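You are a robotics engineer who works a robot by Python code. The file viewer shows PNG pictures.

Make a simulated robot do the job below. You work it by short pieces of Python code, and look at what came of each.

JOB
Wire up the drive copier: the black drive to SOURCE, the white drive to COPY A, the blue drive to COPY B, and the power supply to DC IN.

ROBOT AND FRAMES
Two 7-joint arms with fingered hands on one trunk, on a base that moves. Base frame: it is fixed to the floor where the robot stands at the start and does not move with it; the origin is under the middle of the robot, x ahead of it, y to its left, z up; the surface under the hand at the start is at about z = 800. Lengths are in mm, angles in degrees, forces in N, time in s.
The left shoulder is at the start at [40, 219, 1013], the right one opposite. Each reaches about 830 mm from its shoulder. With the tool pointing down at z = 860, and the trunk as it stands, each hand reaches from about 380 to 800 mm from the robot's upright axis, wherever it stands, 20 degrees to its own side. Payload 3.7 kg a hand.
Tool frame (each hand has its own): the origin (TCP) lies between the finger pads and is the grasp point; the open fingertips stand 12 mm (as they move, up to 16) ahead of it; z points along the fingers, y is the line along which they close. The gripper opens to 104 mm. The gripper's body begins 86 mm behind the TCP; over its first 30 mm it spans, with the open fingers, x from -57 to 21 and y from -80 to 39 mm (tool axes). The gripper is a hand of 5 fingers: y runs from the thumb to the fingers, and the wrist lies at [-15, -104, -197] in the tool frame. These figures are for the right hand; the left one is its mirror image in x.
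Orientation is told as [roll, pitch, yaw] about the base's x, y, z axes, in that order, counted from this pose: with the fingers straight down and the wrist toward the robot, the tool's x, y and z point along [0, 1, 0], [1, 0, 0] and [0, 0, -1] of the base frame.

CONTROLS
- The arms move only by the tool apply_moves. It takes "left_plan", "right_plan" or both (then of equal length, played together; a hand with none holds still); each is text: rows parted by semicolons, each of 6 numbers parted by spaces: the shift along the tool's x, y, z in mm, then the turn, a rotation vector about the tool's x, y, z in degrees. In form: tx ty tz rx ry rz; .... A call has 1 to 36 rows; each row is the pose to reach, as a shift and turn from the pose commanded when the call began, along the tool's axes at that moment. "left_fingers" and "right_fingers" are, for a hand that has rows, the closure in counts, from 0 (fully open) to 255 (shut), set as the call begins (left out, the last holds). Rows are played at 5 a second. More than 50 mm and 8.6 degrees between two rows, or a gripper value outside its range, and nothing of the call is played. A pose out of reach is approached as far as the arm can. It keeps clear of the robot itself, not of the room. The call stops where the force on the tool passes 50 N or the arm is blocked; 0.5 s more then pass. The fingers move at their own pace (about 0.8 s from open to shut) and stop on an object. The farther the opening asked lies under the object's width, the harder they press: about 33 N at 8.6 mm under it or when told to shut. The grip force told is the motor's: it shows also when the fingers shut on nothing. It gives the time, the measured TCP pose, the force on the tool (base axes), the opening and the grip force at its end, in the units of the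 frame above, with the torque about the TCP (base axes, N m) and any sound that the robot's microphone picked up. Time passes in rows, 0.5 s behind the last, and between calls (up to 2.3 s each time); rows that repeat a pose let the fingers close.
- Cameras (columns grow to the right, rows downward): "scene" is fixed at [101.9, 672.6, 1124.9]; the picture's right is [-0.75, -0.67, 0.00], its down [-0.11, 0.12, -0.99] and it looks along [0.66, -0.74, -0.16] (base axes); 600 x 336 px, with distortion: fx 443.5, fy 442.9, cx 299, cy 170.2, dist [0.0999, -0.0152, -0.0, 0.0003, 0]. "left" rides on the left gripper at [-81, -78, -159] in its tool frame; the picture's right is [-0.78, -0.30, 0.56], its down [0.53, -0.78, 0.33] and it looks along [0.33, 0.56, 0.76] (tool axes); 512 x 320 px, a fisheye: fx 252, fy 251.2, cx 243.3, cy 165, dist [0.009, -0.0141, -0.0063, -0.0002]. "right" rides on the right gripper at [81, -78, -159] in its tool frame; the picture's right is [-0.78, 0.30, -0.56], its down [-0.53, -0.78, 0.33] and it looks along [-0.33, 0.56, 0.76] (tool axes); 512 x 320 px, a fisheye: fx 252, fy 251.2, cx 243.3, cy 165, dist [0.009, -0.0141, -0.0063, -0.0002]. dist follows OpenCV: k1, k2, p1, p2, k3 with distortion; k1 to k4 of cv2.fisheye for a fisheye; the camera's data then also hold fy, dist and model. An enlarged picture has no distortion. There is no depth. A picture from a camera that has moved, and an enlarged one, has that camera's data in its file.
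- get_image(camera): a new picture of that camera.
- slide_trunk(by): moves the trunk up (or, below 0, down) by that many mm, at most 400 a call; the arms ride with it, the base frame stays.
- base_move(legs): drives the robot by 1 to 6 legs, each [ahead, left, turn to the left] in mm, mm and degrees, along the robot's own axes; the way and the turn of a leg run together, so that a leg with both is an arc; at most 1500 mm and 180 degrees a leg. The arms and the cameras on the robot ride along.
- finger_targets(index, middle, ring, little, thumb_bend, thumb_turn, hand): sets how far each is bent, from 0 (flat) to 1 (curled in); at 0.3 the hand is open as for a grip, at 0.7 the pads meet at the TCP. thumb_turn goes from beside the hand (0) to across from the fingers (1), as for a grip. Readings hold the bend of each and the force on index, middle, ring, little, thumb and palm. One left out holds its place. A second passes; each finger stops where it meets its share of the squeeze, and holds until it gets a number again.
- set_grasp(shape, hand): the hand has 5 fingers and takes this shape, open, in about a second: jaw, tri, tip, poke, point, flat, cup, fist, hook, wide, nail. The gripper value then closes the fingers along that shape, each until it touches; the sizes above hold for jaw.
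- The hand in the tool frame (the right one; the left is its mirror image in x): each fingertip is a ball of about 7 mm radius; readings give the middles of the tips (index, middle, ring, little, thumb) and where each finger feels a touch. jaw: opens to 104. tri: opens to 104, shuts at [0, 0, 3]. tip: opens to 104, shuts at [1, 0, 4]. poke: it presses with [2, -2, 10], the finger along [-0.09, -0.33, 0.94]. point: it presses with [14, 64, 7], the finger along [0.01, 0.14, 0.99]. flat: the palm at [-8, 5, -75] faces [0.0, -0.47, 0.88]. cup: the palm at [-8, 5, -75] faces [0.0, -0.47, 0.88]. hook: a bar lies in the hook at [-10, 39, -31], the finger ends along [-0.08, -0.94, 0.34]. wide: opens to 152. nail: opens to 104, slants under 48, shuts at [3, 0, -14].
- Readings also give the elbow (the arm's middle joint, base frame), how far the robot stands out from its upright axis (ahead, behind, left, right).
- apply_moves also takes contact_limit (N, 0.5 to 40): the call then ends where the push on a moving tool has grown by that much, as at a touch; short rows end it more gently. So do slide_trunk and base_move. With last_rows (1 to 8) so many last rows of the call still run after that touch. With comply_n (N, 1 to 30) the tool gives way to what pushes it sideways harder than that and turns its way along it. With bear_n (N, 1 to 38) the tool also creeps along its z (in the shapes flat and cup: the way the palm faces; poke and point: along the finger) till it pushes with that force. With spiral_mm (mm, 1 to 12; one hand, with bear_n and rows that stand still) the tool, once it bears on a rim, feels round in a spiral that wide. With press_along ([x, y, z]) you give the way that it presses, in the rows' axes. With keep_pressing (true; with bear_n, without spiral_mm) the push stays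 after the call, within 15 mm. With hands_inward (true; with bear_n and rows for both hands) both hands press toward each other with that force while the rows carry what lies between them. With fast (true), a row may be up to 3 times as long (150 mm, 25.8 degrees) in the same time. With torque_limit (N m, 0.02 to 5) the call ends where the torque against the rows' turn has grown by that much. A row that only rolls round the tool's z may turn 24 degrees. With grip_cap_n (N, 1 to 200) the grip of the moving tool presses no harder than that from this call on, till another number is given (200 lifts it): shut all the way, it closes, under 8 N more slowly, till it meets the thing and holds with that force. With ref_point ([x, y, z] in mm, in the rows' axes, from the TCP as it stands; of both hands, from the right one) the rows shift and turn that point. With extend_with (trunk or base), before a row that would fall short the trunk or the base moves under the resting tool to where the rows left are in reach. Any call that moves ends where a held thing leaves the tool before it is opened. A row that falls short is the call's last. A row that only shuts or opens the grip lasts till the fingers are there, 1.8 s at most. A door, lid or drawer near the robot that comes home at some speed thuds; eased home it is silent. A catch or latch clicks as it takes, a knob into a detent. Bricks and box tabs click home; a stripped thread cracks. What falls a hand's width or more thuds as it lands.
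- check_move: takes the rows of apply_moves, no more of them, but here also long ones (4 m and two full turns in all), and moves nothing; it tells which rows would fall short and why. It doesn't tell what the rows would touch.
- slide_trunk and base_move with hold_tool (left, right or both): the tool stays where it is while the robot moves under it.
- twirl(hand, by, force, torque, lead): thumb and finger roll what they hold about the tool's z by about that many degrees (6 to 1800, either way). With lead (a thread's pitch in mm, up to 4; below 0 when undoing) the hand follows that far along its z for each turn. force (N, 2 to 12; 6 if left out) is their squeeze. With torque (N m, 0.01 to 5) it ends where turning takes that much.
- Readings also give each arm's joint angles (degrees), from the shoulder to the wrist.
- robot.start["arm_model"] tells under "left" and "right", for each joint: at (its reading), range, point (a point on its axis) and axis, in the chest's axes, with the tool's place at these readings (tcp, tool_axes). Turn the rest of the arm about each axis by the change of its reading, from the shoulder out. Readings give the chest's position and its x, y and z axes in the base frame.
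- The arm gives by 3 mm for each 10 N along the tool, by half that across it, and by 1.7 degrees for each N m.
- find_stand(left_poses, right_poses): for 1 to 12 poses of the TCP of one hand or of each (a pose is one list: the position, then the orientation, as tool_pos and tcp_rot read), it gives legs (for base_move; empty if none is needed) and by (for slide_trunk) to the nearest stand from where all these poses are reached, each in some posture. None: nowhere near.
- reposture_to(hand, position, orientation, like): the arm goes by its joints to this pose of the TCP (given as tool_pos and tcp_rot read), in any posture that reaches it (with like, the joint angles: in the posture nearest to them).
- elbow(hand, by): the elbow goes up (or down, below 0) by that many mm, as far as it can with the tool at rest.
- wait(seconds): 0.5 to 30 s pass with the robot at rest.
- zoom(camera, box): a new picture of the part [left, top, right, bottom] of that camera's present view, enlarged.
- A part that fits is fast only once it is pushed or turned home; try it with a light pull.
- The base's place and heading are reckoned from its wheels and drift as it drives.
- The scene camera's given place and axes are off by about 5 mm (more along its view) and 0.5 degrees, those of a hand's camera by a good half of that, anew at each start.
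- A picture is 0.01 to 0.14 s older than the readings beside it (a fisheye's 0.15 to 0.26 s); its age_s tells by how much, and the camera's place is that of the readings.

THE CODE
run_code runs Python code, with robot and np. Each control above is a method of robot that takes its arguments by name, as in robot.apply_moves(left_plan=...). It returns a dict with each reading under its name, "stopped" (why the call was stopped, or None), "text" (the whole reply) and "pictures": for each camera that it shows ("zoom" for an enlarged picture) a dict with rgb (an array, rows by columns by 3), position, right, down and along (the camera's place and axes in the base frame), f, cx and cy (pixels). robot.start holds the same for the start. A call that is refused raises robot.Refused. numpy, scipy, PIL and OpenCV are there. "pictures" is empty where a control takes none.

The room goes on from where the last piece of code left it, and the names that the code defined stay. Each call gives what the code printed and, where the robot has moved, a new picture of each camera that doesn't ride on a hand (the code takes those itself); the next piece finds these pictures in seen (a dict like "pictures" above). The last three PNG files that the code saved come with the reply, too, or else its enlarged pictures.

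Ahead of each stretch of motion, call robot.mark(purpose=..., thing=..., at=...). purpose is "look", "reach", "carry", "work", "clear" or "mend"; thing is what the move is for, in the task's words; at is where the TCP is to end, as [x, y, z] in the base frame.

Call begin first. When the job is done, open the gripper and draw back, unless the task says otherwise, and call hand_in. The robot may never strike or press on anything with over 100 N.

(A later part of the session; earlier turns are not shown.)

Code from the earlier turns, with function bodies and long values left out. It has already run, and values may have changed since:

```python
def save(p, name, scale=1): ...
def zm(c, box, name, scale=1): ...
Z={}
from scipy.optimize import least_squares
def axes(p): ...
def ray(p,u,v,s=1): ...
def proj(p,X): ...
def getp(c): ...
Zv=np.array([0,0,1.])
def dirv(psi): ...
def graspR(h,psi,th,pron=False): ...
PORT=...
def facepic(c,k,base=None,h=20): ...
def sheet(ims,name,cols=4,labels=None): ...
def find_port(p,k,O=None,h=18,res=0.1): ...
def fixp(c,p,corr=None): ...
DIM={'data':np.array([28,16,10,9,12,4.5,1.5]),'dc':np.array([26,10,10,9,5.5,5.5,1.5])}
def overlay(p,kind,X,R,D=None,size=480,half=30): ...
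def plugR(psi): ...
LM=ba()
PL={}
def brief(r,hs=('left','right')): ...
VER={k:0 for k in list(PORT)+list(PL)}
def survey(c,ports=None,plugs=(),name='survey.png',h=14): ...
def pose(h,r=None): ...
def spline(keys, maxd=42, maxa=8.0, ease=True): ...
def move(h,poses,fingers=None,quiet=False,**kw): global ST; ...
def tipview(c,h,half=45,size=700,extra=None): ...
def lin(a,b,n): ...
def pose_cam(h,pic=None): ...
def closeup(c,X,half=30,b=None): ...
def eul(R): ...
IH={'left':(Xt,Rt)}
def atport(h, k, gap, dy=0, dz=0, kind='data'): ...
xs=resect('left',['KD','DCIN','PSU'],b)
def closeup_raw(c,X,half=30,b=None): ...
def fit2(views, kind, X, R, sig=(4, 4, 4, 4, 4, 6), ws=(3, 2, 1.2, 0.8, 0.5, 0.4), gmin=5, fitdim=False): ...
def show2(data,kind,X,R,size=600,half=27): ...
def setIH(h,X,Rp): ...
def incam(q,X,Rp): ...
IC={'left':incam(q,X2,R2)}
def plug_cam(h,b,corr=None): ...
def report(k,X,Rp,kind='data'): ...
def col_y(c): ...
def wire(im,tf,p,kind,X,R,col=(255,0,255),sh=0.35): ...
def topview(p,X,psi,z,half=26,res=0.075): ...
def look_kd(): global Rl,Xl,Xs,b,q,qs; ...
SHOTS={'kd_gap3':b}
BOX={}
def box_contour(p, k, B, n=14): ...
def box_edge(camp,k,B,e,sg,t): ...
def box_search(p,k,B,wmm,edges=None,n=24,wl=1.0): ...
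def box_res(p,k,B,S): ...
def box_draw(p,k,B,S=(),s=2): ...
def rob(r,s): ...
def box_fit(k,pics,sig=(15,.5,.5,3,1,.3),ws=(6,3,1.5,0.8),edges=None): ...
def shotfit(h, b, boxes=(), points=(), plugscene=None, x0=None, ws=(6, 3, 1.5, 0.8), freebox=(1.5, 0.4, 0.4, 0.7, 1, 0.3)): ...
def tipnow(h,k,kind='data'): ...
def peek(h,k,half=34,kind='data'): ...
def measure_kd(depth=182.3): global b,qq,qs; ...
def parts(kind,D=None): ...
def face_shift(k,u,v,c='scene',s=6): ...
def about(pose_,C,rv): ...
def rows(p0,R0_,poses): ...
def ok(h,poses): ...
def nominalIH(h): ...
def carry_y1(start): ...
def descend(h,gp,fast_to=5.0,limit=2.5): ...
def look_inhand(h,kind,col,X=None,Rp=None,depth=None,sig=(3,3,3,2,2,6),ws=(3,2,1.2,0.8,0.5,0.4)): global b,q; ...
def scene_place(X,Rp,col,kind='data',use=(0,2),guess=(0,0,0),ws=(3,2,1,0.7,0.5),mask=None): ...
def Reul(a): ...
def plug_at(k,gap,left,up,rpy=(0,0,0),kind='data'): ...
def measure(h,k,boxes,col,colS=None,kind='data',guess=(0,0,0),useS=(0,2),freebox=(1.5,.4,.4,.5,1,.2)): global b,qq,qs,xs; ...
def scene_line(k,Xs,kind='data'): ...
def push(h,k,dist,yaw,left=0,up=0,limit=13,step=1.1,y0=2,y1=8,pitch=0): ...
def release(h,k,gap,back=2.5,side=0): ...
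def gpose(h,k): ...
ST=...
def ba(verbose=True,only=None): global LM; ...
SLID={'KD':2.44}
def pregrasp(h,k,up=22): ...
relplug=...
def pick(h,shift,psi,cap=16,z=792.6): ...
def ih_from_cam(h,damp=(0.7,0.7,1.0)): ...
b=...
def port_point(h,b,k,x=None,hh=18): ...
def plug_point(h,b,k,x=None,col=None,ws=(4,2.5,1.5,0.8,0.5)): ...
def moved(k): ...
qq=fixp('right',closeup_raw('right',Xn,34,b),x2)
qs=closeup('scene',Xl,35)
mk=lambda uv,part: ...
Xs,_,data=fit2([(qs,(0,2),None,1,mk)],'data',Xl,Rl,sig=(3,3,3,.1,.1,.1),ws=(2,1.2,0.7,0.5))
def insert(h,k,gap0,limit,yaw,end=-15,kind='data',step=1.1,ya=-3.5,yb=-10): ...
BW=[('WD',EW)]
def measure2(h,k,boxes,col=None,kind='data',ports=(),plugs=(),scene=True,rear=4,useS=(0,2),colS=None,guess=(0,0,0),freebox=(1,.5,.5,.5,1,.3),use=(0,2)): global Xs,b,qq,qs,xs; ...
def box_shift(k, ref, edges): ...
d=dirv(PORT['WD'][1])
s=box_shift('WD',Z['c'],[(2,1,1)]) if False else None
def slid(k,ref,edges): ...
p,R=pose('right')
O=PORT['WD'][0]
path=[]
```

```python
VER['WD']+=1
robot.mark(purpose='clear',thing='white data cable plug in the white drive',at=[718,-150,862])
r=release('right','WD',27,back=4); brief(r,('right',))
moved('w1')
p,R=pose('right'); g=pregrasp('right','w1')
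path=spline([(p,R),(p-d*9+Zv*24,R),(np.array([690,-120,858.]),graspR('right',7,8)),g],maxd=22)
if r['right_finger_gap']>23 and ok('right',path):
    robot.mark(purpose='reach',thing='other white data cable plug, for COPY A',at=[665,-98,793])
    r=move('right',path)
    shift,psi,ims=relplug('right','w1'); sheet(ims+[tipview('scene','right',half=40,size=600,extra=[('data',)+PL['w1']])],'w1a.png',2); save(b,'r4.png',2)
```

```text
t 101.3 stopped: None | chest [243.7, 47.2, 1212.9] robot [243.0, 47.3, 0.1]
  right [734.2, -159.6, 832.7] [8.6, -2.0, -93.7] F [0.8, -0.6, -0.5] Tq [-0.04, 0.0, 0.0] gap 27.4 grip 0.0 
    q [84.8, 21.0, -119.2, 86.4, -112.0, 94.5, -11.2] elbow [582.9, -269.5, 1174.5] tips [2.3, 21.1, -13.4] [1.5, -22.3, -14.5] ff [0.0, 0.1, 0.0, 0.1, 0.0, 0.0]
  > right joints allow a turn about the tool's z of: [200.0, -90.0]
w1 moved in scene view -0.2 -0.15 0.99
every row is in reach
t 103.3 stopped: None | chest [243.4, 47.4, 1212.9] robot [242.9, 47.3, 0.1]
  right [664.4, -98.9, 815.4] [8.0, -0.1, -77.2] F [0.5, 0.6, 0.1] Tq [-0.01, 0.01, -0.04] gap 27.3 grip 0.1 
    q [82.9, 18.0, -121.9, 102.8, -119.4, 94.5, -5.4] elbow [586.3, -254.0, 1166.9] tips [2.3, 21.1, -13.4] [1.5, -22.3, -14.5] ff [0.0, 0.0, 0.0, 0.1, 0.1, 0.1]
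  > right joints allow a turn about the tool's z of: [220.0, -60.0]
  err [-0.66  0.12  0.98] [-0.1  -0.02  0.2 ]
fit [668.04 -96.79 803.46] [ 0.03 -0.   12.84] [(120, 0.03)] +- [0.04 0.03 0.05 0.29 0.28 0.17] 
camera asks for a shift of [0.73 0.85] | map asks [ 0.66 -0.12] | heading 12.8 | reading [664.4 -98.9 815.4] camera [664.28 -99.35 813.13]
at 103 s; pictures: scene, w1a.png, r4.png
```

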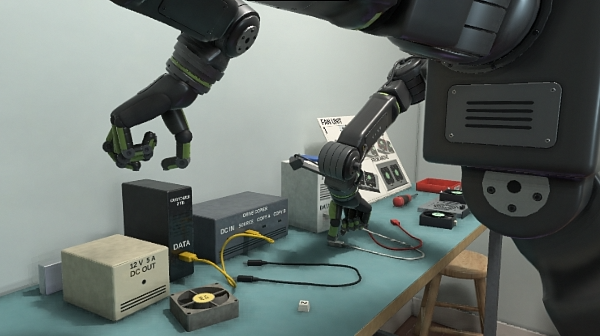

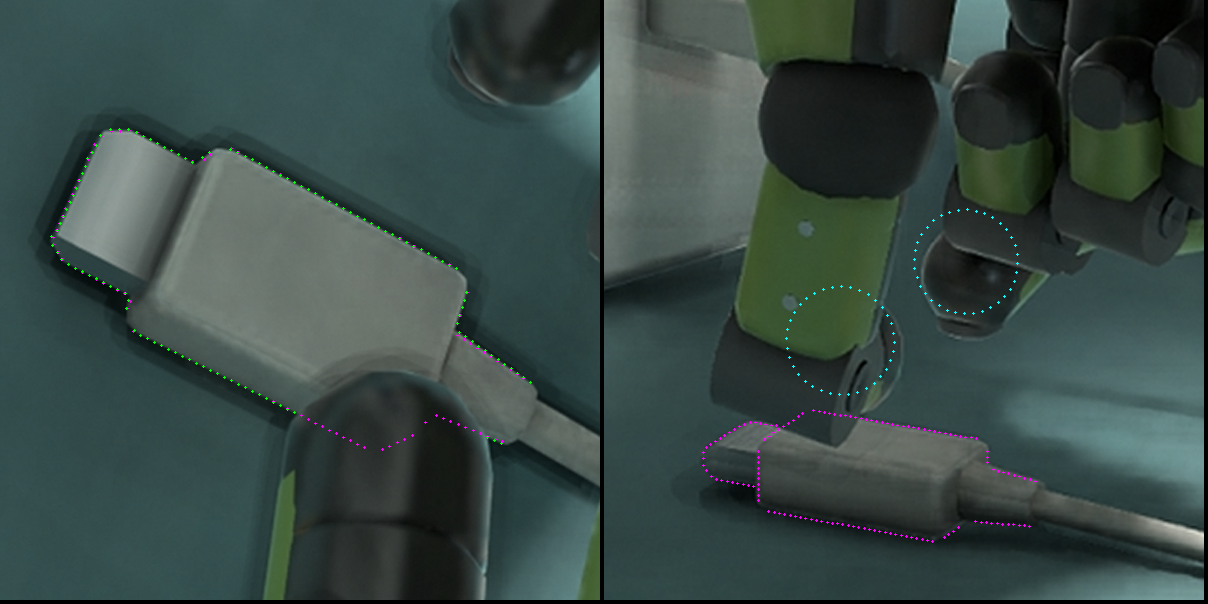

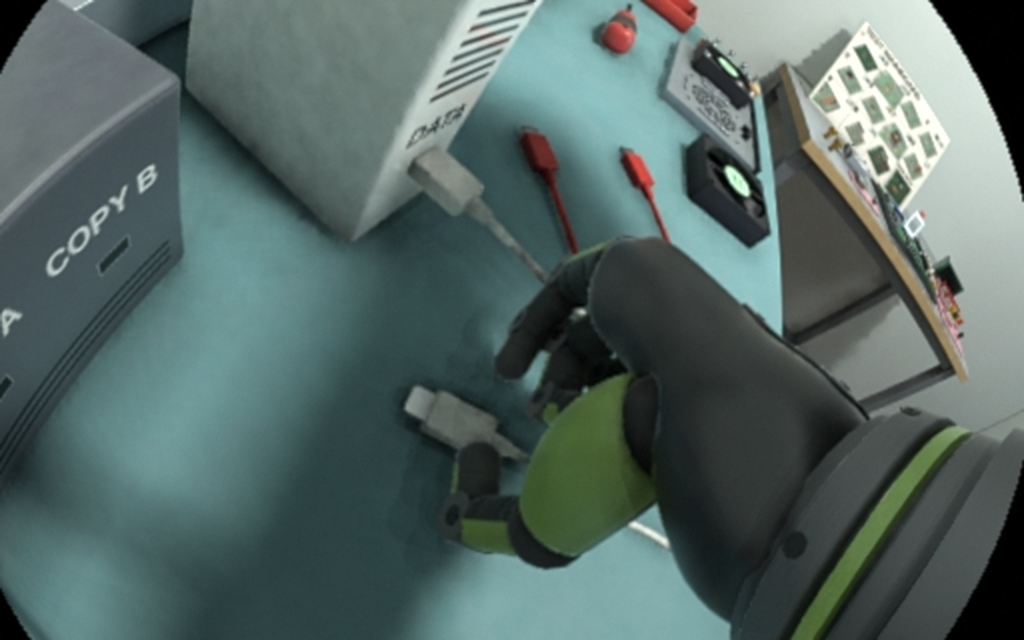

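```python
if pick('right',np.array([0.3,0.4]),12.7):
    pc,Rc=pose_cam('right'); nominalIH('right'); VER['w1']+=1
    ims=look_inhand('right','data',None,pc+Rc@IH['right'][0],Rc@IH['right'][1]); ih_from_cam('right',(0,0.3,1))
    p,R=pose('right'); e=atport('right','CPA',80)
    path=spline([(p,R),(p+[1,6,22],R),atport('right','CPA',92,dy=-40,dz=3),e],maxd=24)
    if ok('right',path+[atport('right','CPA',40),about(atport('right','CPA',-16),PORT['CPA'][0],[0,0,-6])]):
        robot.mark(purpose='carry',thing='white data cable plug, to COPY A',at=[767,11,832])
        r=move('right',path)
        ims+=look_inhand('right','data',None); save(b,'r5.png',2)
        sheet(ims+[overlay(closeup('scene',plug_cam('right',b)[0],35),'data',*plug_cam('right',b),size=600,half=35)],'w1b.png',3)
        Pa=survey('right',ports=['CPA','CPB'],name='s3.png',h=18)
```

```text
t 105.6 stopped: stopped in row 7 (right hand): the force on the tool changed by as much as was asked; the commanded pose now lies on the row's line, as far along as the tool got | chest [243.3, 47.3, 1212.9] robot [242.9, 47.3, 0.1]
  right [666.0, -98.6, 792.9] [7.9, -0.1, -77.2] F [0.5, 0.2, 0.0] Tq [0.01, 0.03, 0.01] gap 26.5 grip 0.0 
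    q [80.5, 16.9, -122.9, 99.8, -121.1, 92.8, -5.5] elbow [584.3, -249.9, 1149.4] tips [1.5, 20.3, -12.5] [1.5, -22.3, -14.5] ff [0.0, 0.1, 0.0, 0.0, 0.0, 0.0]
  > right joints allow a turn about the tool's z of: [210.0, -60.0]
  > stopped in row 7 (right hand): the force on the tool changed by as much as was asked; the commanded pose now lies on the row's line, as far along as the tool got
  err [ 1.3 -0.1  3.5] [-0.12  0.08  0.1 ]
t 107.1 stopped: None | chest [243.3, 47.4, 1212.9] robot [242.9, 47.3, 0.1]
  right [666.0, -98.6, 792.8] [7.9, -0.1, -77.2] F [-0.1, -0.2, 0.0] Tq [0.0, -0.01, 0.02] gap 11.3 grip 16.1 
    q [80.4, 16.9, -122.9, 99.8, -121.1, 92.8, -5.5] elbow [585.4, -250.1, 1149.5] tips [2.9, 13.0, -13.0] [3.0, -14.8, -14.5] ff [14.8, 0.0, 0.0, 0.0, 14.6, 0.1]
  > left_mean force: [0.12, -0.11, -0.17]
  > right_mean force: [0.26, -0.02, 0.52]
  > right_touch: [[-0.2, 7.7, -10.5], -, -, -, [1.3, -10.0, -9.5]]
  > right joints allow a turn about the tool's z of: [210.0, -60.0]
  err [ 0.   0.  -0.1] [0. 0. 0.]
fit [669.61 -94.38 805.73] [-0.05  0.52  8.52] [(121, 0.05)] +- [0.08 0.13 0.26 1.15 0.77 0.42] 
in camera [ -1.24  27.95 178.77] range 180.9 | in tool [  6.56  -1.11 -11.61] | turn to tool [ 0.13  0.53 -4.17]
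every row is in reach
t 108.9 stopped: None | chest [244.8, 48.6, 1211.4] robot [242.9, 47.3, 0.1]
  right [678.7, 1.9, 832.8] [8.2, 0.2, -79.5] F [0.2, 0.5, -0.4] Tq [0.0, 0.01, 0.01] gap 11.3 grip 15.4 
    q [81.4, 2.7, -115.1, 88.5, -112.0, 99.7, -6.0] elbow [593.6, -170.9, 1156.8] tips [2.9, 13.0, -13.0] [3.0, -14.8, -14.5] ff [14.7, 0.1, 0.0, 0.0, 14.6, 0.0]
  > right_touch: [[0.3, 7.6, -9.7], -, -, -, [1.7, -8.9, -9.6]]
  > right joints allow a turn about the tool's z of: [210.0, -90.0]
  err [-0.32  1.81  0.43] [ 0.22 -0.    0.04]
fit [683.37   2.48 843.67] [ 1.04 -0.19  6.03] [(122, 0.04)] +- [0.07 0.14 0.26 1.15 0.74 0.4 ] 
in camera [ -1.45  28.09 180.12] range 182.3 | in tool [  6.08  -0.33 -10.39] | turn to tool [ 0.76 -0.03 -4.51]
right CPA score 0.64 [-2.05 -3.09] cos 0.30
right CPB score 0.67 [-3.86 -3.21] cos 0.26
at 109 s; pictures: scene, r5.png, w1b.png, s3.png
```

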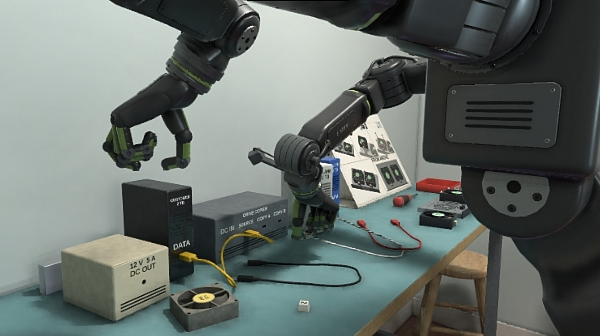

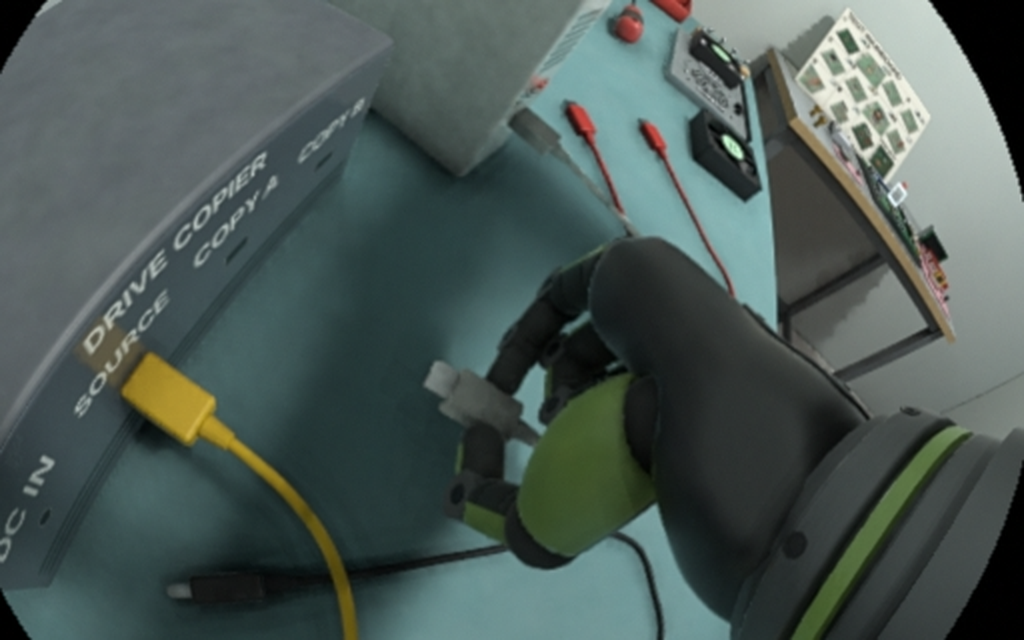

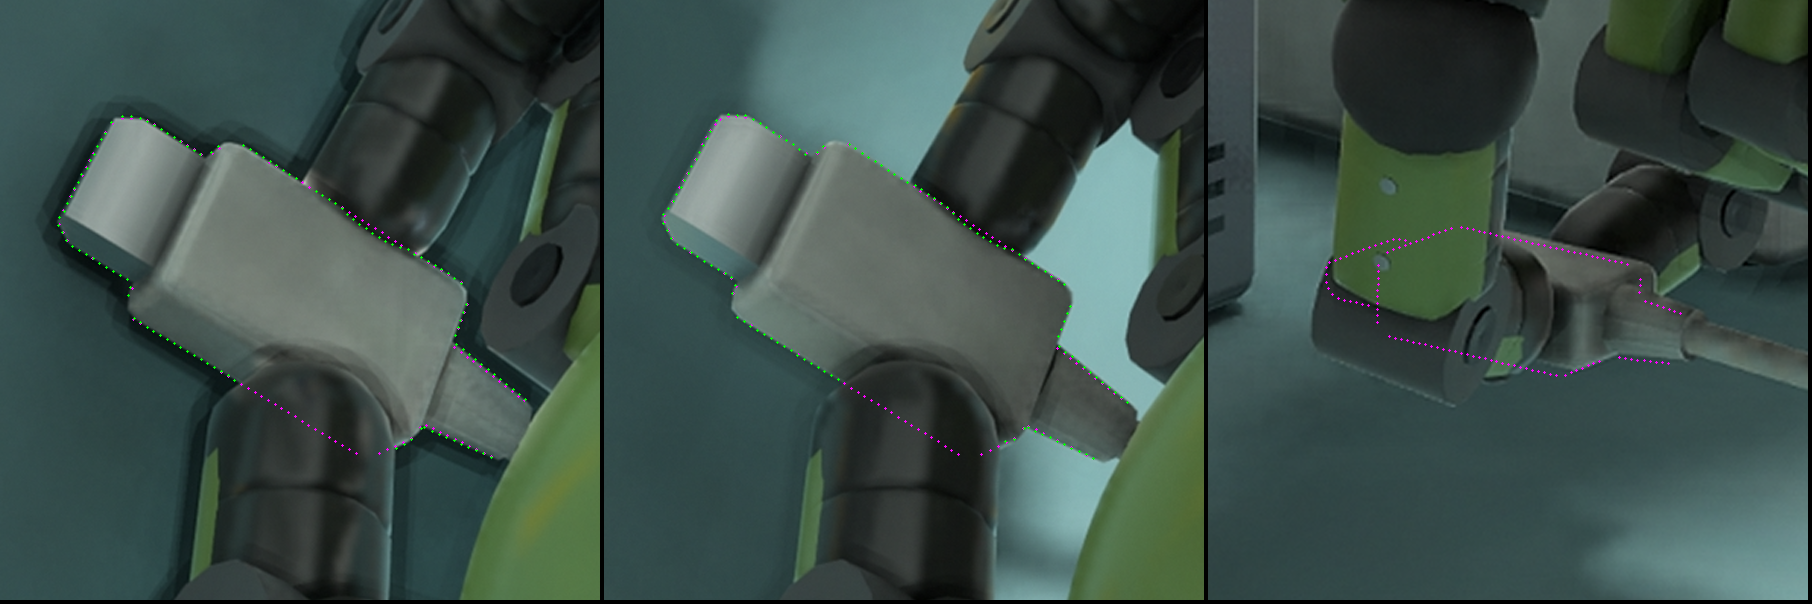

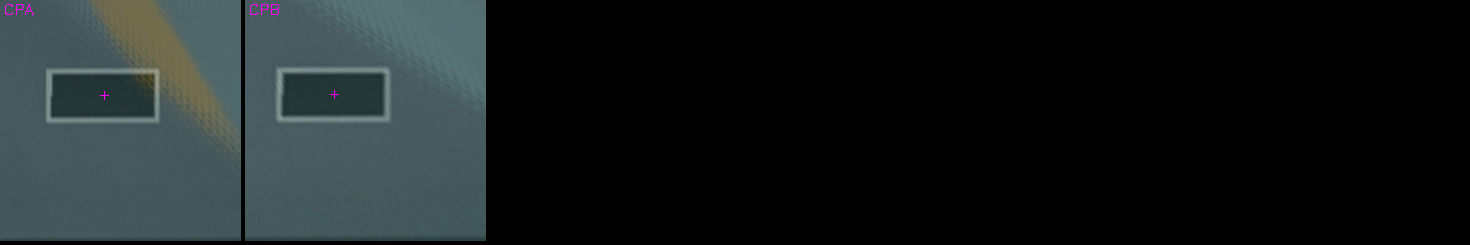

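```python
def port_point(h,b,k,x=None,hh=18):
    p=facepic(h,k,b); uv,sc,off=find_port(fixp(h,p,x),k,h=hh); print('port',k,round(sc,2),np.round(off,1))
    return [(PORT[k][0],axes(p)@ray(p,*uv)[1],0.15)] if sc>0.6 else []
def seated_point(h,b,k,col,x=None,kind='data',ws=(4,2.5,1.5,0.8,0.5)):
    O,ps=PORT[k]; X=O-dirv(ps)*(DIM[kind][0]/2+0.1); q_=fixp(h,closeup_raw(h,X,32,b),x)
    X1,R1,data=fit2([(q_,(0,2),col,1,None)],kind,X,plugR(ps),sig=(5,5,.05,.5,.5,.5),ws=ws)
    v=axes(q_)@(X1-q_['position']); return [(X,v/np.linalg.norm(v),0.3)],show2(data,kind,X1,R1,size=400)
def finish(h,k,b,x,boxes,P,col=None,colS=None,kind='data',rear=4,useS=(0,2),use=(0,1,2),guess=(0,0,0),mask=None,freebox=(1,.5,.5,.5,1,.3)):
    global qq,qs,xs,Xs
    Xn,Rn=plug_cam(h,b,x); raw=closeup_raw(h,Xn,34,b); qq=fixp(h,raw,x)
    Xl,Rl,data=fit2([(qq,use,col,1,None)],kind,Xn,Rn,sig=(2,2,1,1,1,5),ws=(2,1.2,0.7,0.5)); print('hand camera: ',end=''); report(k,Xl,Rl,kind)
    c,Rc=incam(qq,Xl,Rl); print('range %.1f, moved in the fingers'%np.linalg.norm(c),Rc.T@(c-IC[h][0]),eul(IC[h][1].T@Rc)); IC[h]=(c,Rc); ims=show2(data,kind,Xl,Rl)
    qs=closeup('scene',Xl,35); u0=proj(qs,Xl-Rl[:,0]*rear)[0]
    Xs,_,data=fit2([(qs,useS,colS,1,mask or (lambda uv,part:uv[:,0]>u0))],kind,Xl+guess,Rl,sig=(3,3,3,.1,.1,.1),ws=(2.5,1.5,1,0.7,0.5)); scene_line(k,Xs,kind); ims+=show2(data,kind,Xs,Rl)
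    xs,_,_=shotfit(h,b,boxes,P,(c,Xs),x0=x,ws=(1.5,1),freebox=freebox); Xn,Rn=plug_cam(h,b,xs); print('together: ',end=''); report(k,Xn,Rn,kind)
    return Xn,Rn,ims
P=port_point('right',b,'CPA')+port_point('right',b,'CPB')+port_point('right',b,'DCIN')
x,_,_=shotfit('right',b,[],P,ws=(1,)); a,im2=seated_point('right',b,'SRC',col_y,x); P+=a
x,_,_=shotfit('right',b,[],P,ws=(1,))
Xn,Rn,ims=finish('right','CPA',b,x,[],P); sheet(ims+im2,'w1c.png',3)
```

```text
port CPA 0.64 [-2.1 -3. ]
port CPB 0.67 [-3.9 -3.2]
port DCIN 0.65 [ 0.9 -3. ]
shot [ 1.47  0.43 -0.77  0.01  0.15  0.01] +- [0.99 1.06 0.62 0.23 0.36 0.28] box [] [] points [0.2, 0.1, 0.1] scene []
fit [765.59  67.77 844.83] [0.15 0.02 6.61] [(100, 0.06)] +- [0.04 0.03 0.05 0.46 0.48 0.17] 
shot [ 1.12  0.88 -0.91  0.11  0.24  0.09] +- [0.96 1.01 0.61 0.22 0.35 0.27] box [] [] points [0.5, 0.1, 0.3, 1.3] scene []
fit [681.71   2.65 845.16] [ 0.83 -0.03  5.85] [(122, 0.05)] +- [0.07 0.15 0.26 0.83 0.64 0.36] 
hand camera: tip to CPA: gap 81.8  left 0.6  up 0.4 | roll pitch yaw [ 0.83 -0.03 -0.44]
range 182.1, moved in the fingers [0.01 0.13 0.21] [ 0.02  0.08 -0.06]
fit [683.02   0.5  843.77] [ 0.88 -0.01  5.85] [(48, 0.11)] +- [1.46 2.19 0.79 0.1  0.1  0.1 ] 
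scene: if the body is centred sideways, gap 81.8, body up -0.5 (gap grows 0.69 per mm left)
shot [ 1.81  1.18 -0.48  0.16 -0.01  0.2 ] +- [0.73 0.66 0.35 0.16 0.24 0.15] box [] [] points [0.4, 0.1, 0.1, 1.5] scene [1.4]
together: tip to CPA: gap 81.7  left 0.7  up 0.0 | roll pitch yaw [ 0.88 -0.28 -0.41]
at 109 s; pictures: w1c.png
```

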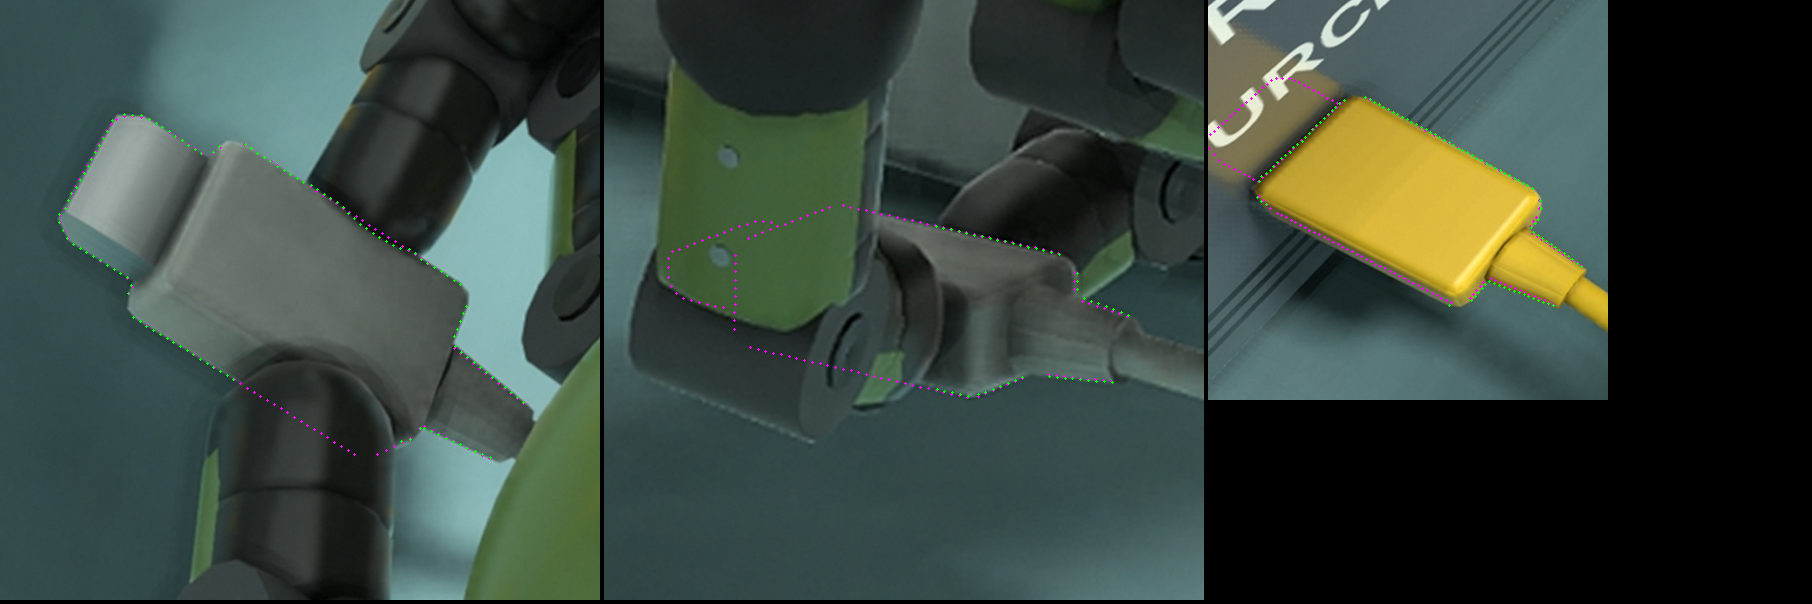

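```python
setIH('right',*plug_at('CPA',81.8,0.5,-0.1,(0.3,-0.1,-0.4)))
path=lin(pose('right'),atport('right','CPA',4),[0.12,0.35,0.6,0.8,0.93,1])
r=move('right',path)
b=getp('right'); SHOTS['cpa4']=b
ECR=[(1,-1,1),(0,-1,1)]; BR=[('SRC',ECR),('WD',[(2,-1,1),(2,1,1)])]
x,SS,dB=shotfit('right',b,BR,ws=(6,3,1.5,1),freebox=(1,.5,.5,.5,1,.3)); report('CPA',*plug_cam('right',b,x))
a,im2=seated_point('right',b,'SRC',col_y,x); a2,im3=seated_point('right',b,'WD',None,x); P=a+[(a2[0][0],a2[0][1],0.8)]
x,SS,dB=shotfit('right',b,BR,P,x0=x,ws=(2,1),freebox=(1,.5,.5,.5,1,.3))
Xn,Rn,ims=finish('right','CPA',b,x,BR,P,use=(0,2)); sheet(ims+im2+im3,'w1d.png',2)
sheet([box_draw(fixp('right',b,xs),'SRC',BOX['SRC'],SS[0]+SS[1],s=2)],'r6.png',1)
```

```text
in hand [  4.75  -0.1  -11.3 ]
t 110.7 stopped: None | chest [243.9, 46.6, 1213.4] robot [242.9, 47.3, 0.1]
  right [755.5, 8.2, 833.9] [8.2, 0.3, -79.4] F [-1.0, 0.2, 0.1] Tq [0.01, -0.01, 0.02] gap 11.2 grip 15.4 
    q [80.2, -1.5, -113.4, 68.5, -113.7, 95.2, -21.3] elbow [593.7, -144.8, 1149.9] tips [2.9, 13.0, -13.0] [3.0, -14.8, -14.5] ff [14.5, 0.1, 0.0, 0.0, 14.6, 0.0]
  > right_touch: [[0.3, 8.2, -9.9], -, -, -, [1.3, -9.6, -10.5]]
  > right joints allow a turn about the tool's z of: [220.0, -160.0]
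  err [-0.59 -1.49  0.95] [ 0.41 -0.05 -0.3 ]
shot [ 2.81  1.88 -1.14 -0.2   0.3   0.26] +- [0.88 1.31 1.61 0.35 0.3  0.16] box [ 0.   -0.   -0.06 -0.06  0.    0.   -0.01 -0.05 -0.   -0.    0.    0.02] [(39, 0.13), (30, 0.36)] points [] scene []
tip to CPA: gap 5.6  left 0.7  up 0.5 | roll pitch yaw [ 0.96  0.08 -0.7 ]
fit [765.09  69.   844.81] [0.59 0.09 6.46] [(71, 0.03)] +- [0.06 0.04 0.05 0.44 0.48 0.19] 
fit [ 733.66 -155.52  844.77] [ 1.29 -0.64 -3.06] [(90, 0.04)] +- [0.07 0.09 0.05 0.25 0.26 0.39] 
shot [ 2.57  3.03 -0.18  0.3   0.3   0.36] +- [0.73 1.05 0.72 0.28 0.21 0.14] box [-0.    0.    0.09  0.02 -0.    0.02  0.46 -0.03  0.    0.   -0.    0.01] [(39, 0.17), (29, 0.59)] points [0.9, 1.9] scene []
fit [757.96  10.71 845.09] [ 0.82 -0.24  5.79] [(85, 0.04)] +- [0.13 0.19 0.34 0.91 0.75 0.43] 
hand camera: tip to CPA: gap 5.1  left 0.3  up 0.4 | roll pitch yaw [ 0.82 -0.24 -0.5 ]
range 181.3, moved in the fingers [0.26 0.34 0.64] [ 0.28 -0.08  0.05]
fit [759.16   9.37 844.73] [ 0.86 -0.22  5.79] [(43, 0.05)] +- [1.65 2.17 0.79 0.1  0.1  0.1 ] 
scene: if the body is centred sideways, gap 4.9, body up 0.3 (gap grows 0.80 per mm left)
shot [ 2.62  2.89 -0.25  0.27  0.3   0.35] +- [0.63 0.8  0.37 0.23 0.2  0.14] box [-0.    0.    0.12  0.07 -0.    0.01  0.44 -0.04 -0.    0.   -0.    0.01] [(39, 0.17), (30, 0.63)] points [1.0, 1.9] scene [0.3]
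together: tip to CPA: gap 5.1  left 0.2  up 0.5 | roll pitch yaw [ 0.85 -0.22 -0.51]
at 111 s; pictures: scene, w1d.png, r6.png
```

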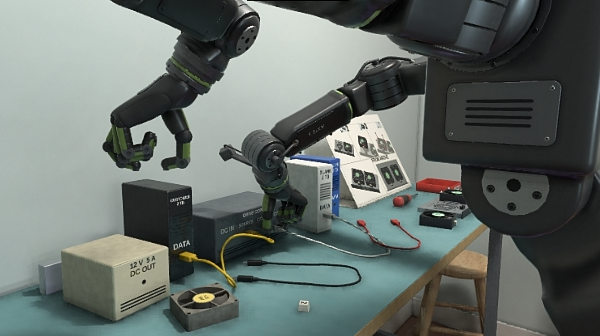

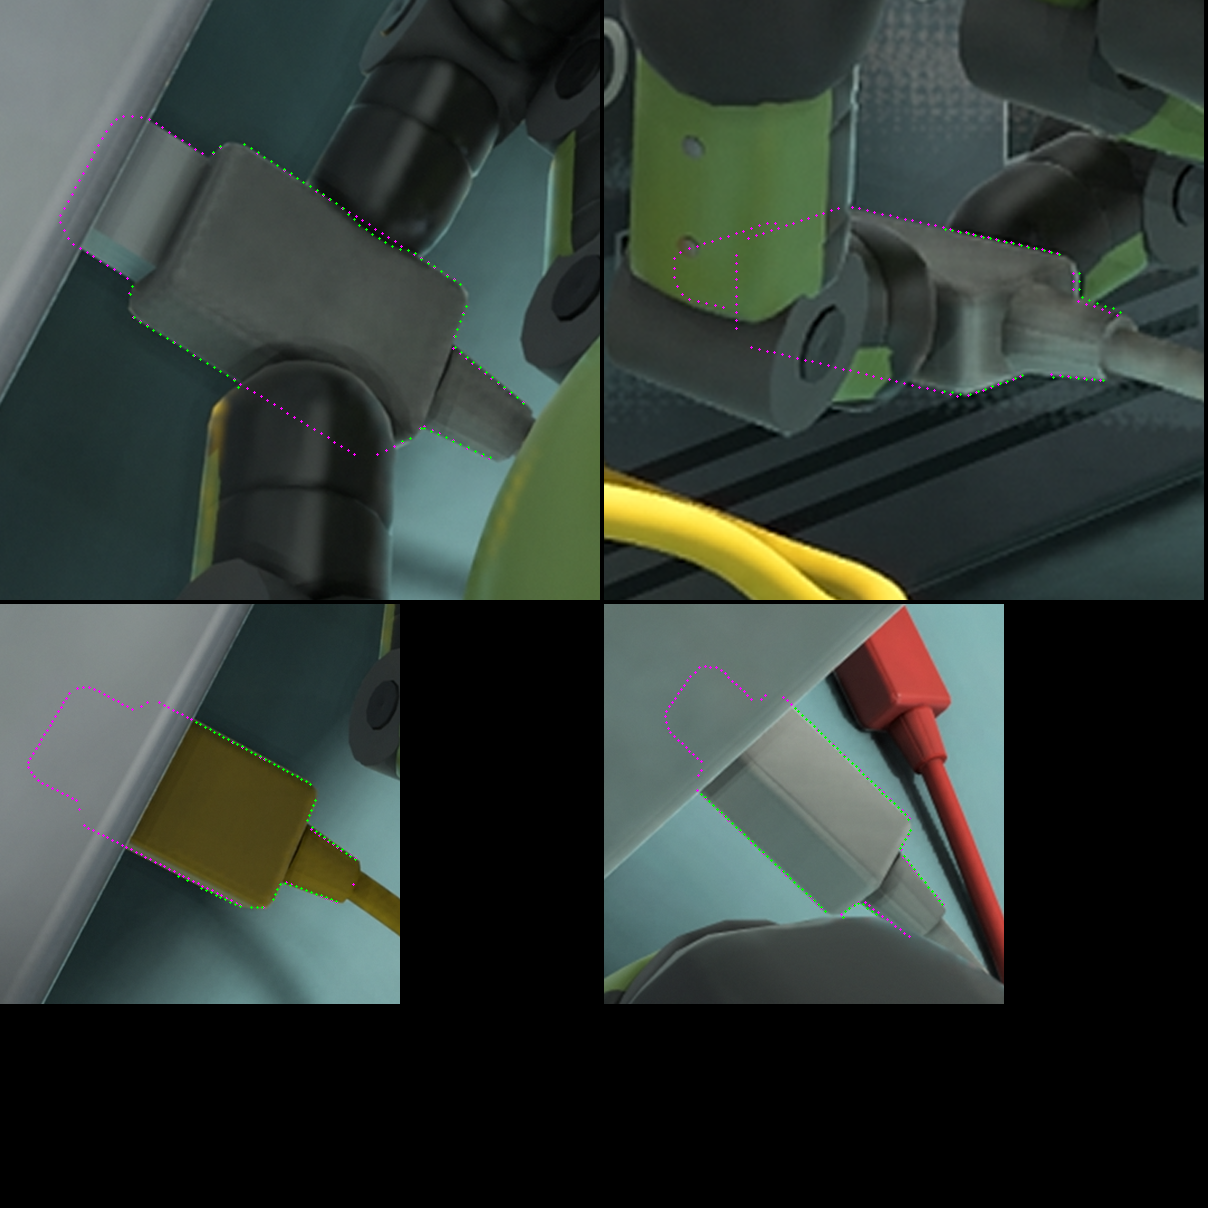

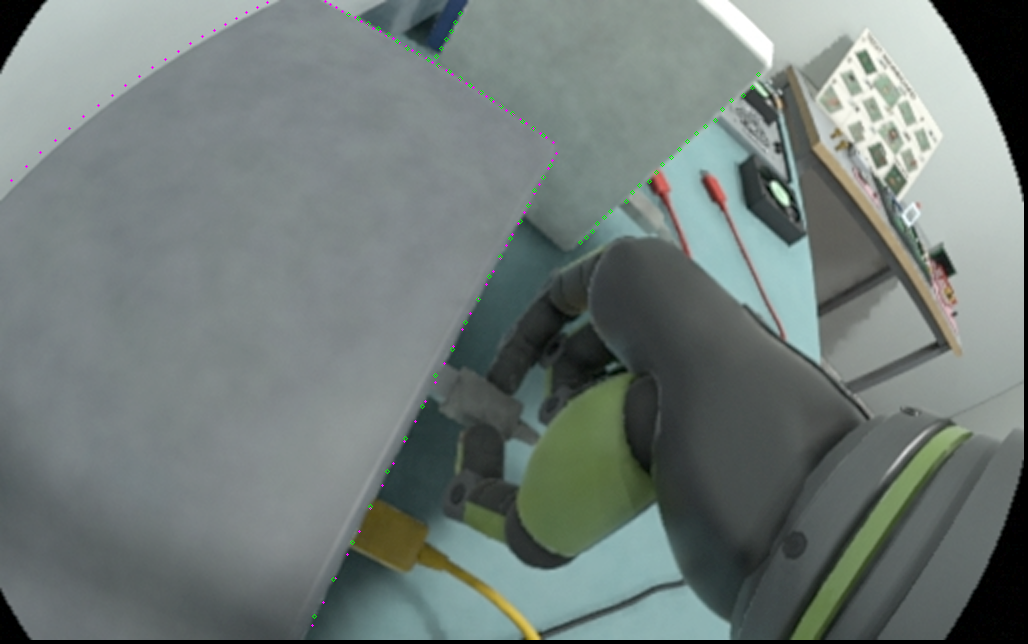

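```python
import inspect
print(pose('right'))
```

```text
(array([755.5,   8.2, 833.9]), array([[ 0.97,  0.18,  0.14],
       [ 0.18, -0.98,  0.03],
       [ 0.14, -0.01, -0.99]]))
at 111 s; pictures: none, as the robot has not moved
```

```python
setIH('right',*plug_at('CPA',5.0,0.2,0.4,(0.2,-0.1,-0.5)))
robot.mark(purpose='work',thing='white cable plug into COPY A',at=[float(v) for v in atport('right','CPA',-9)[0]])
r=insert('right','CPA',5.0,13,-4,end=-16)
print(r['text'])
```

```text
in hand [  4.58  -2.02 -10.71]
t 114.5 stopped: stopped in row 17 (right hand): the force on the tool changed by as much as was asked; the commanded pose now lies on the row's line, as far along as the tool got | chest [243.8, 47.3, 1214.2] robot [243.0, 47.3, 0.1]
  right [770.3, 9.6, 833.3] [8.0, -0.1, -82.6] F [-5.5, -2.7, 0.4] Tq [0.02, -0.07, -0.04] gap 10.2 grip 15.9 
    q [72.3, -2.1, -100.1, 60.9, -126.1, 102.4, -27.3] elbow [585.2, -141.6, 1112.2] tips [6.2, 12.1, -13.2] [1.1, -13.4, -15.7] ff [15.0, 0.0, 0.0, 0.0, 13.1, 0.0]
  > right_touch: [[5.1, 7.6, -10.6], -, -, -, [0.0, -9.4, -14.0]]
  > right joints allow a turn about the tool's z of: [50.0, -160.0]
  > stopped in row 17 (right hand): the force on the tool changed by as much as was asked; the commanded pose now lies on the row's line, as far along as the tool got
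  err [-5.62 -1.08 -0.25] [-0.22  0.06  0.3 ]
tip to CPA: gap -10.0  left -1.4  up -0.3 | roll pitch yaw [-0.22  0.07 -3.7 ]
time: 114.5
left_tool_pos: [645.9, 356.8, 1020.0]
left_tcp_rot: [-8.3, 0.0, 48.8]
left_contact_force: [-0.7, 0.5, -0.1]
left_torque: [-0.03, 0.03, 0.02]
left_finger_gap: 24.9
left_finger_force: 0.1
left_shape: nail
left_bend: [0.71, 0.93, 0.95, 0.96, 0.5, 1.0]
left_finger forces: [0.1, 0.1, 0.0, 0.1, 0.0, 0.2]
left_fingertips: [[-1.6, 20.0, -12.4], [9.1, -3.2, -46.9], [24.5, -6.4, -54.8], [37.3, -8.1, -61.7], [-2.0, -20.2, -13.9]]
left_joint angles: [107.6, 71.0, -109.4, 136.5, 55.1, -92.9, 117.0]
left_elbow: [399.5, 558.6, 1244.4]
right_tool_pos: [770.3, 9.6, 833.3]
right_tcp_rot: [8.0, -0.1, -82.6]
right_contact_force: [-5.5, -2.7, 0.4]
right_torque: [0.02, -0.07, -0.04]
right_finger_gap: 10.2
right_finger_force: 15.9
right_shape: nail
right_bend: [0.74, 1.0, 1.0, 1.0, 0.5, 1.0]
right_finger forces: [15.0, 0.0, 0.0, 0.0, 13.1, 0.0]
right_fingertips: [[6.2, 12.1, -13.2], [-8.0, -2.5, -59.4], [-25.4, -5.2, -65.8], [-36.6, -6.1, -70.3], [1.1, -13.4, -15.7]]
right_touch: [[5.1, 7.6, -10.6], -, -, -, [0.0, -9.4, -14.0]]
right_joint angles: [72.3, -2.1, -100.1, 60.9, -126.1, 102.4, -27.3]
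right_elbow: [585.2, -141.6, 1112.2]
right joints allow a turn about the tool's z of: [50.0, -160.0]
trunk travel left (down, up): [-451.0, 21.0]
robot x, y, heading: [243.0, 47.3, 0.1]
stands out: [548.0, 306.0, 582.0, 273.0]
chest position: [243.8, 47.3, 1214.2]
chest axes: [[1.0, 0.0023, -0.0016], [-0.0023, 1.0, -0.0015], [0.0016, 0.0015, 1.0]]
stopped in row 17 (right hand): the force on the tool changed by as much as was asked; the commanded pose now lies on the row's line, as far along as the tool got
at 115 s; pictures: scene
```

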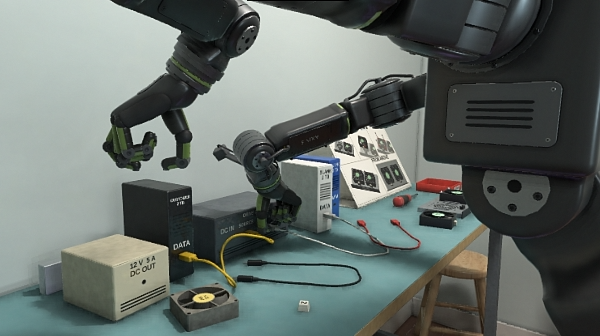

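```python
b=getp('right'); X,Rp=plug_cam('right',b)
q=closeup('right',X,40,b)
save(q['rgb'],'c1_a.png') if False else None
from PIL import Image
Image.fromarray(q['rgb']).resize((900,900)).save('c1_a.png')
qs=closeup('scene',PORT['CPA'][0],45)
Image.fromarray(qs['rgb']).resize((900,900)).save('c1_b.png')
print(q['rgb'].shape,qs['rgb'].shape)
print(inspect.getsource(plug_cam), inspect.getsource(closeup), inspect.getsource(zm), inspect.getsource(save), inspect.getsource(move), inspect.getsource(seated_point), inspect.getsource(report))
```

```text
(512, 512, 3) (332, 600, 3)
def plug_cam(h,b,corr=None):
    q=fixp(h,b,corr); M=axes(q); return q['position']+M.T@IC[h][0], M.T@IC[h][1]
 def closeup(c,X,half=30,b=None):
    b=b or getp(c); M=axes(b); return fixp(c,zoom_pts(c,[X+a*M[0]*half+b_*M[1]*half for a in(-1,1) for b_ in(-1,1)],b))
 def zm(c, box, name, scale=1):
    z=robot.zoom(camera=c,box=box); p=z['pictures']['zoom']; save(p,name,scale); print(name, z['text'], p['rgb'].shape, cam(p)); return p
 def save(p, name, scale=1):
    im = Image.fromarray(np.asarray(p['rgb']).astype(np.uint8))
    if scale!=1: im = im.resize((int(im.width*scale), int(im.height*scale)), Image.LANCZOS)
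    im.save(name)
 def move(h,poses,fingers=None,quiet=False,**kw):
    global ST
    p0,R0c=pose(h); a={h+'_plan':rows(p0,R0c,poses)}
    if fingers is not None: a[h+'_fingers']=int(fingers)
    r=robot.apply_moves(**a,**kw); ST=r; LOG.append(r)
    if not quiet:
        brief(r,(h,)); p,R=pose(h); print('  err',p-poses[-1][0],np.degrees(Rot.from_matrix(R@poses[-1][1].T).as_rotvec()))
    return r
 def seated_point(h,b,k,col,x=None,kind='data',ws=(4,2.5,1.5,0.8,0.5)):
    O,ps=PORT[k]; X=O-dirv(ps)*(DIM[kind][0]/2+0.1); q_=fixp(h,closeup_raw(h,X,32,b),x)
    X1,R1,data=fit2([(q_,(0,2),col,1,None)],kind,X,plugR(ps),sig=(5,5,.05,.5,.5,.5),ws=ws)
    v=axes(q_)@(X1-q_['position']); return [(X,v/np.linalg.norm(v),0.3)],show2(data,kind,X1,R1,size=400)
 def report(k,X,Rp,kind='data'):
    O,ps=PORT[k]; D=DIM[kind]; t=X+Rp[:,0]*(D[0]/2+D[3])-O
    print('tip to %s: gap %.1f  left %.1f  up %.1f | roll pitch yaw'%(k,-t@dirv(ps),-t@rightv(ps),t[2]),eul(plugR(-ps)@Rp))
at 115 s; pictures: c1_a.png, c1_b.png
```

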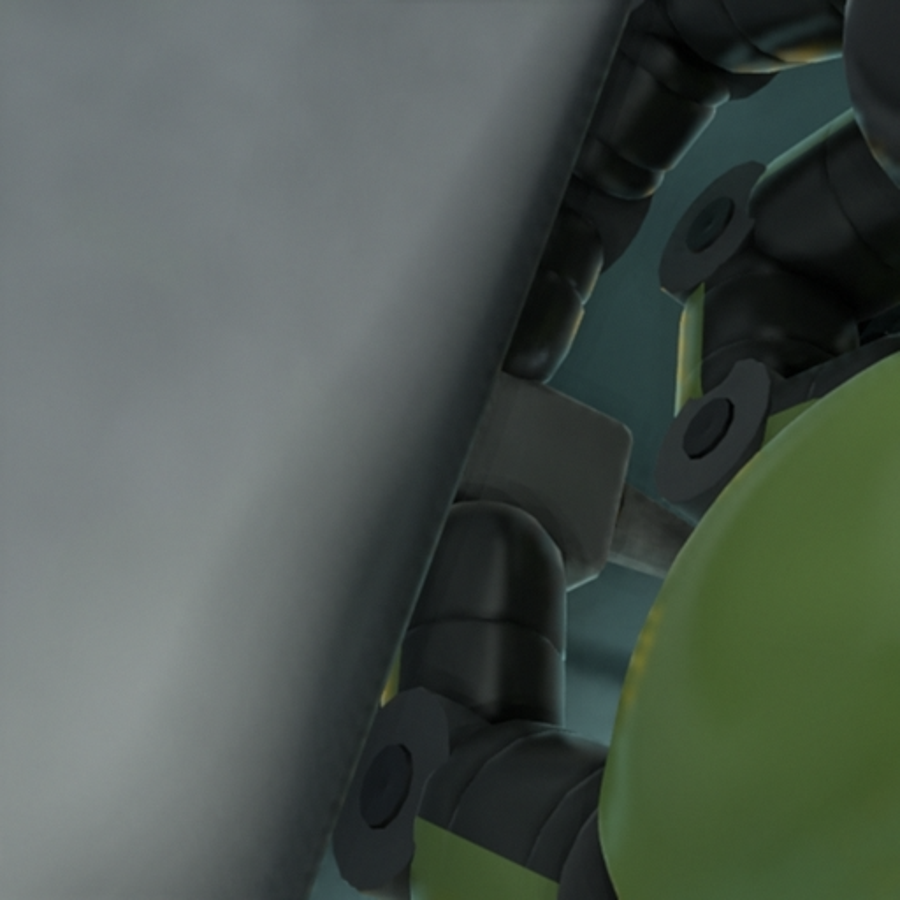

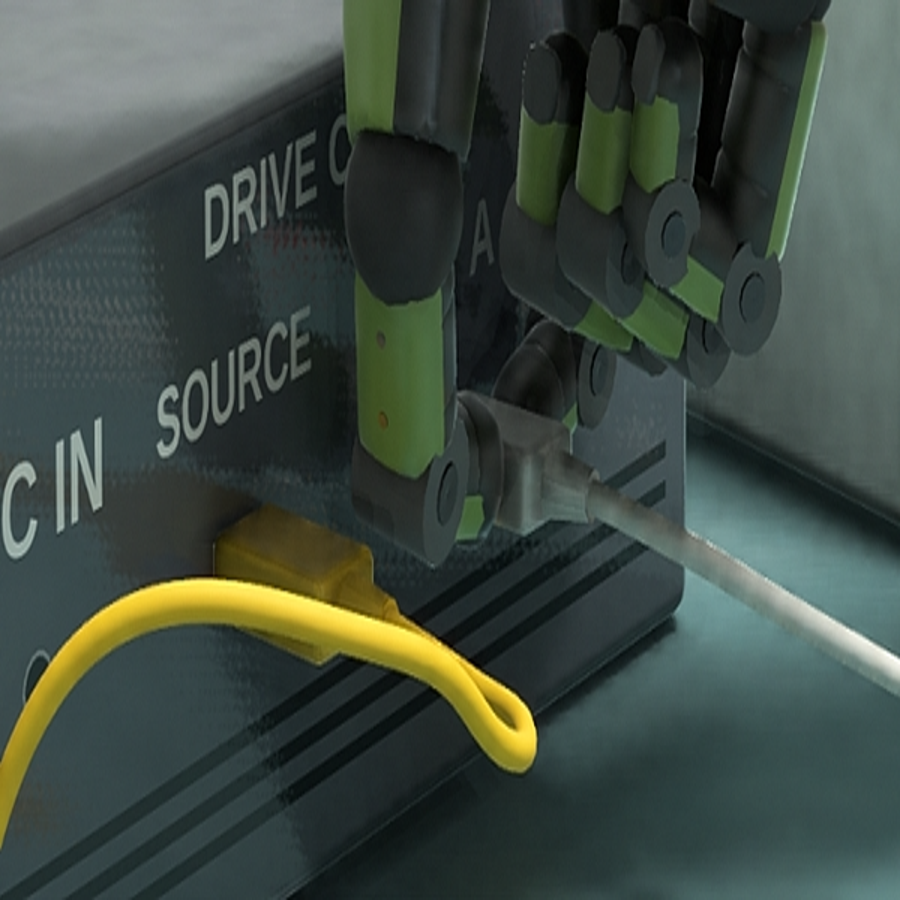

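```python
print(DIM)
O,ps=PORT['CPA']
ims=[]
qs=closeup('scene',O-dirv(ps)*15,30)
for g in (-9,-6,-3):
    X,Rp=plug_at('CPA',g,0,0)
    ims.append(overlay(qs,'data',X,Rp,size=500))
sheet(ims,'c1_c.png',3,['-9','-6','-3'])
```

```text
{'data': array([27.1, 16.2, 10. ,  9.1, 12.1,  4.5,  1.5]), 'dc': array([26.8, 10. , 10. ,  9.4,  5.8,  5.5,  2. ])}
at 115 s; pictures: c1_c.png
```

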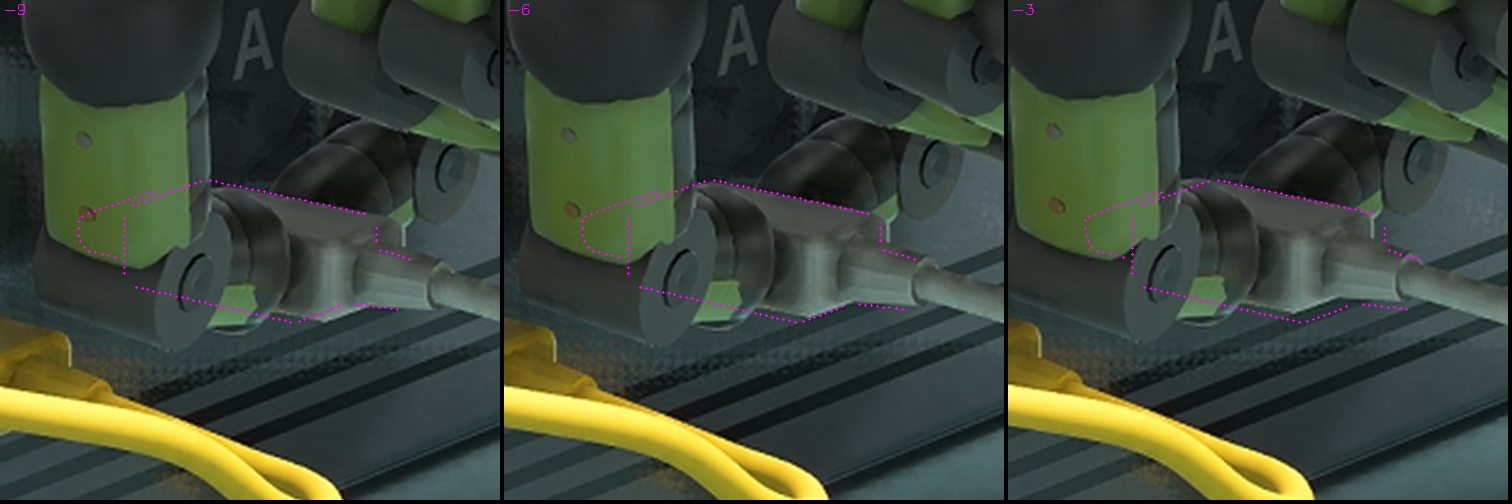

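```python
b=getp('right'); print(ECR, BR)
X,Rp=plug_cam('right',b); report('CPA',X,Rp)
q=closeup('right',X,34,b)
X1,R1,data=fit2([(q,(0,2),None,1,None)],'data',X-dirv(ps)*2,Rp,sig=(3,2,1,1.5,1.5,6),ws=(2.5,1.5,1,0.7,0.5))
report('CPA',X1,R1)
ims=show2(data,'data',X1,R1,size=700)
sheet(ims,'c1_d.png',2,['a','b'])
save(b,'c1_e.png',2)
r=robot.wait(seconds=0.5) if False else None
print(ST['right_contact_force'],ST['right_torque'])
```

```text
[(1, -1, 1), (0, -1, 1)] [('SRC', [(1, -1, 1), (0, -1, 1)]), ('WD', [(2, -1, 1), (2, 1, 1)])]
tip to CPA: gap -11.0  left -1.0  up 0.1 | roll pitch yaw [ 0.82 -0.08 -3.46]
fit [770.76  12.77 846.28] [1.3 0.1 9.9] [(46, 0.07)] +- [0.35 0.48 0.75 1.2  1.18 0.64] 
tip to CPA: gap -7.8  left 2.5  up 1.4 | roll pitch yaw [1.3  0.1  3.61]
[-5.5, -2.7, 0.4] [0.02, -0.07, -0.04]
at 115 s; pictures: c1_d.png, c1_e.png
```

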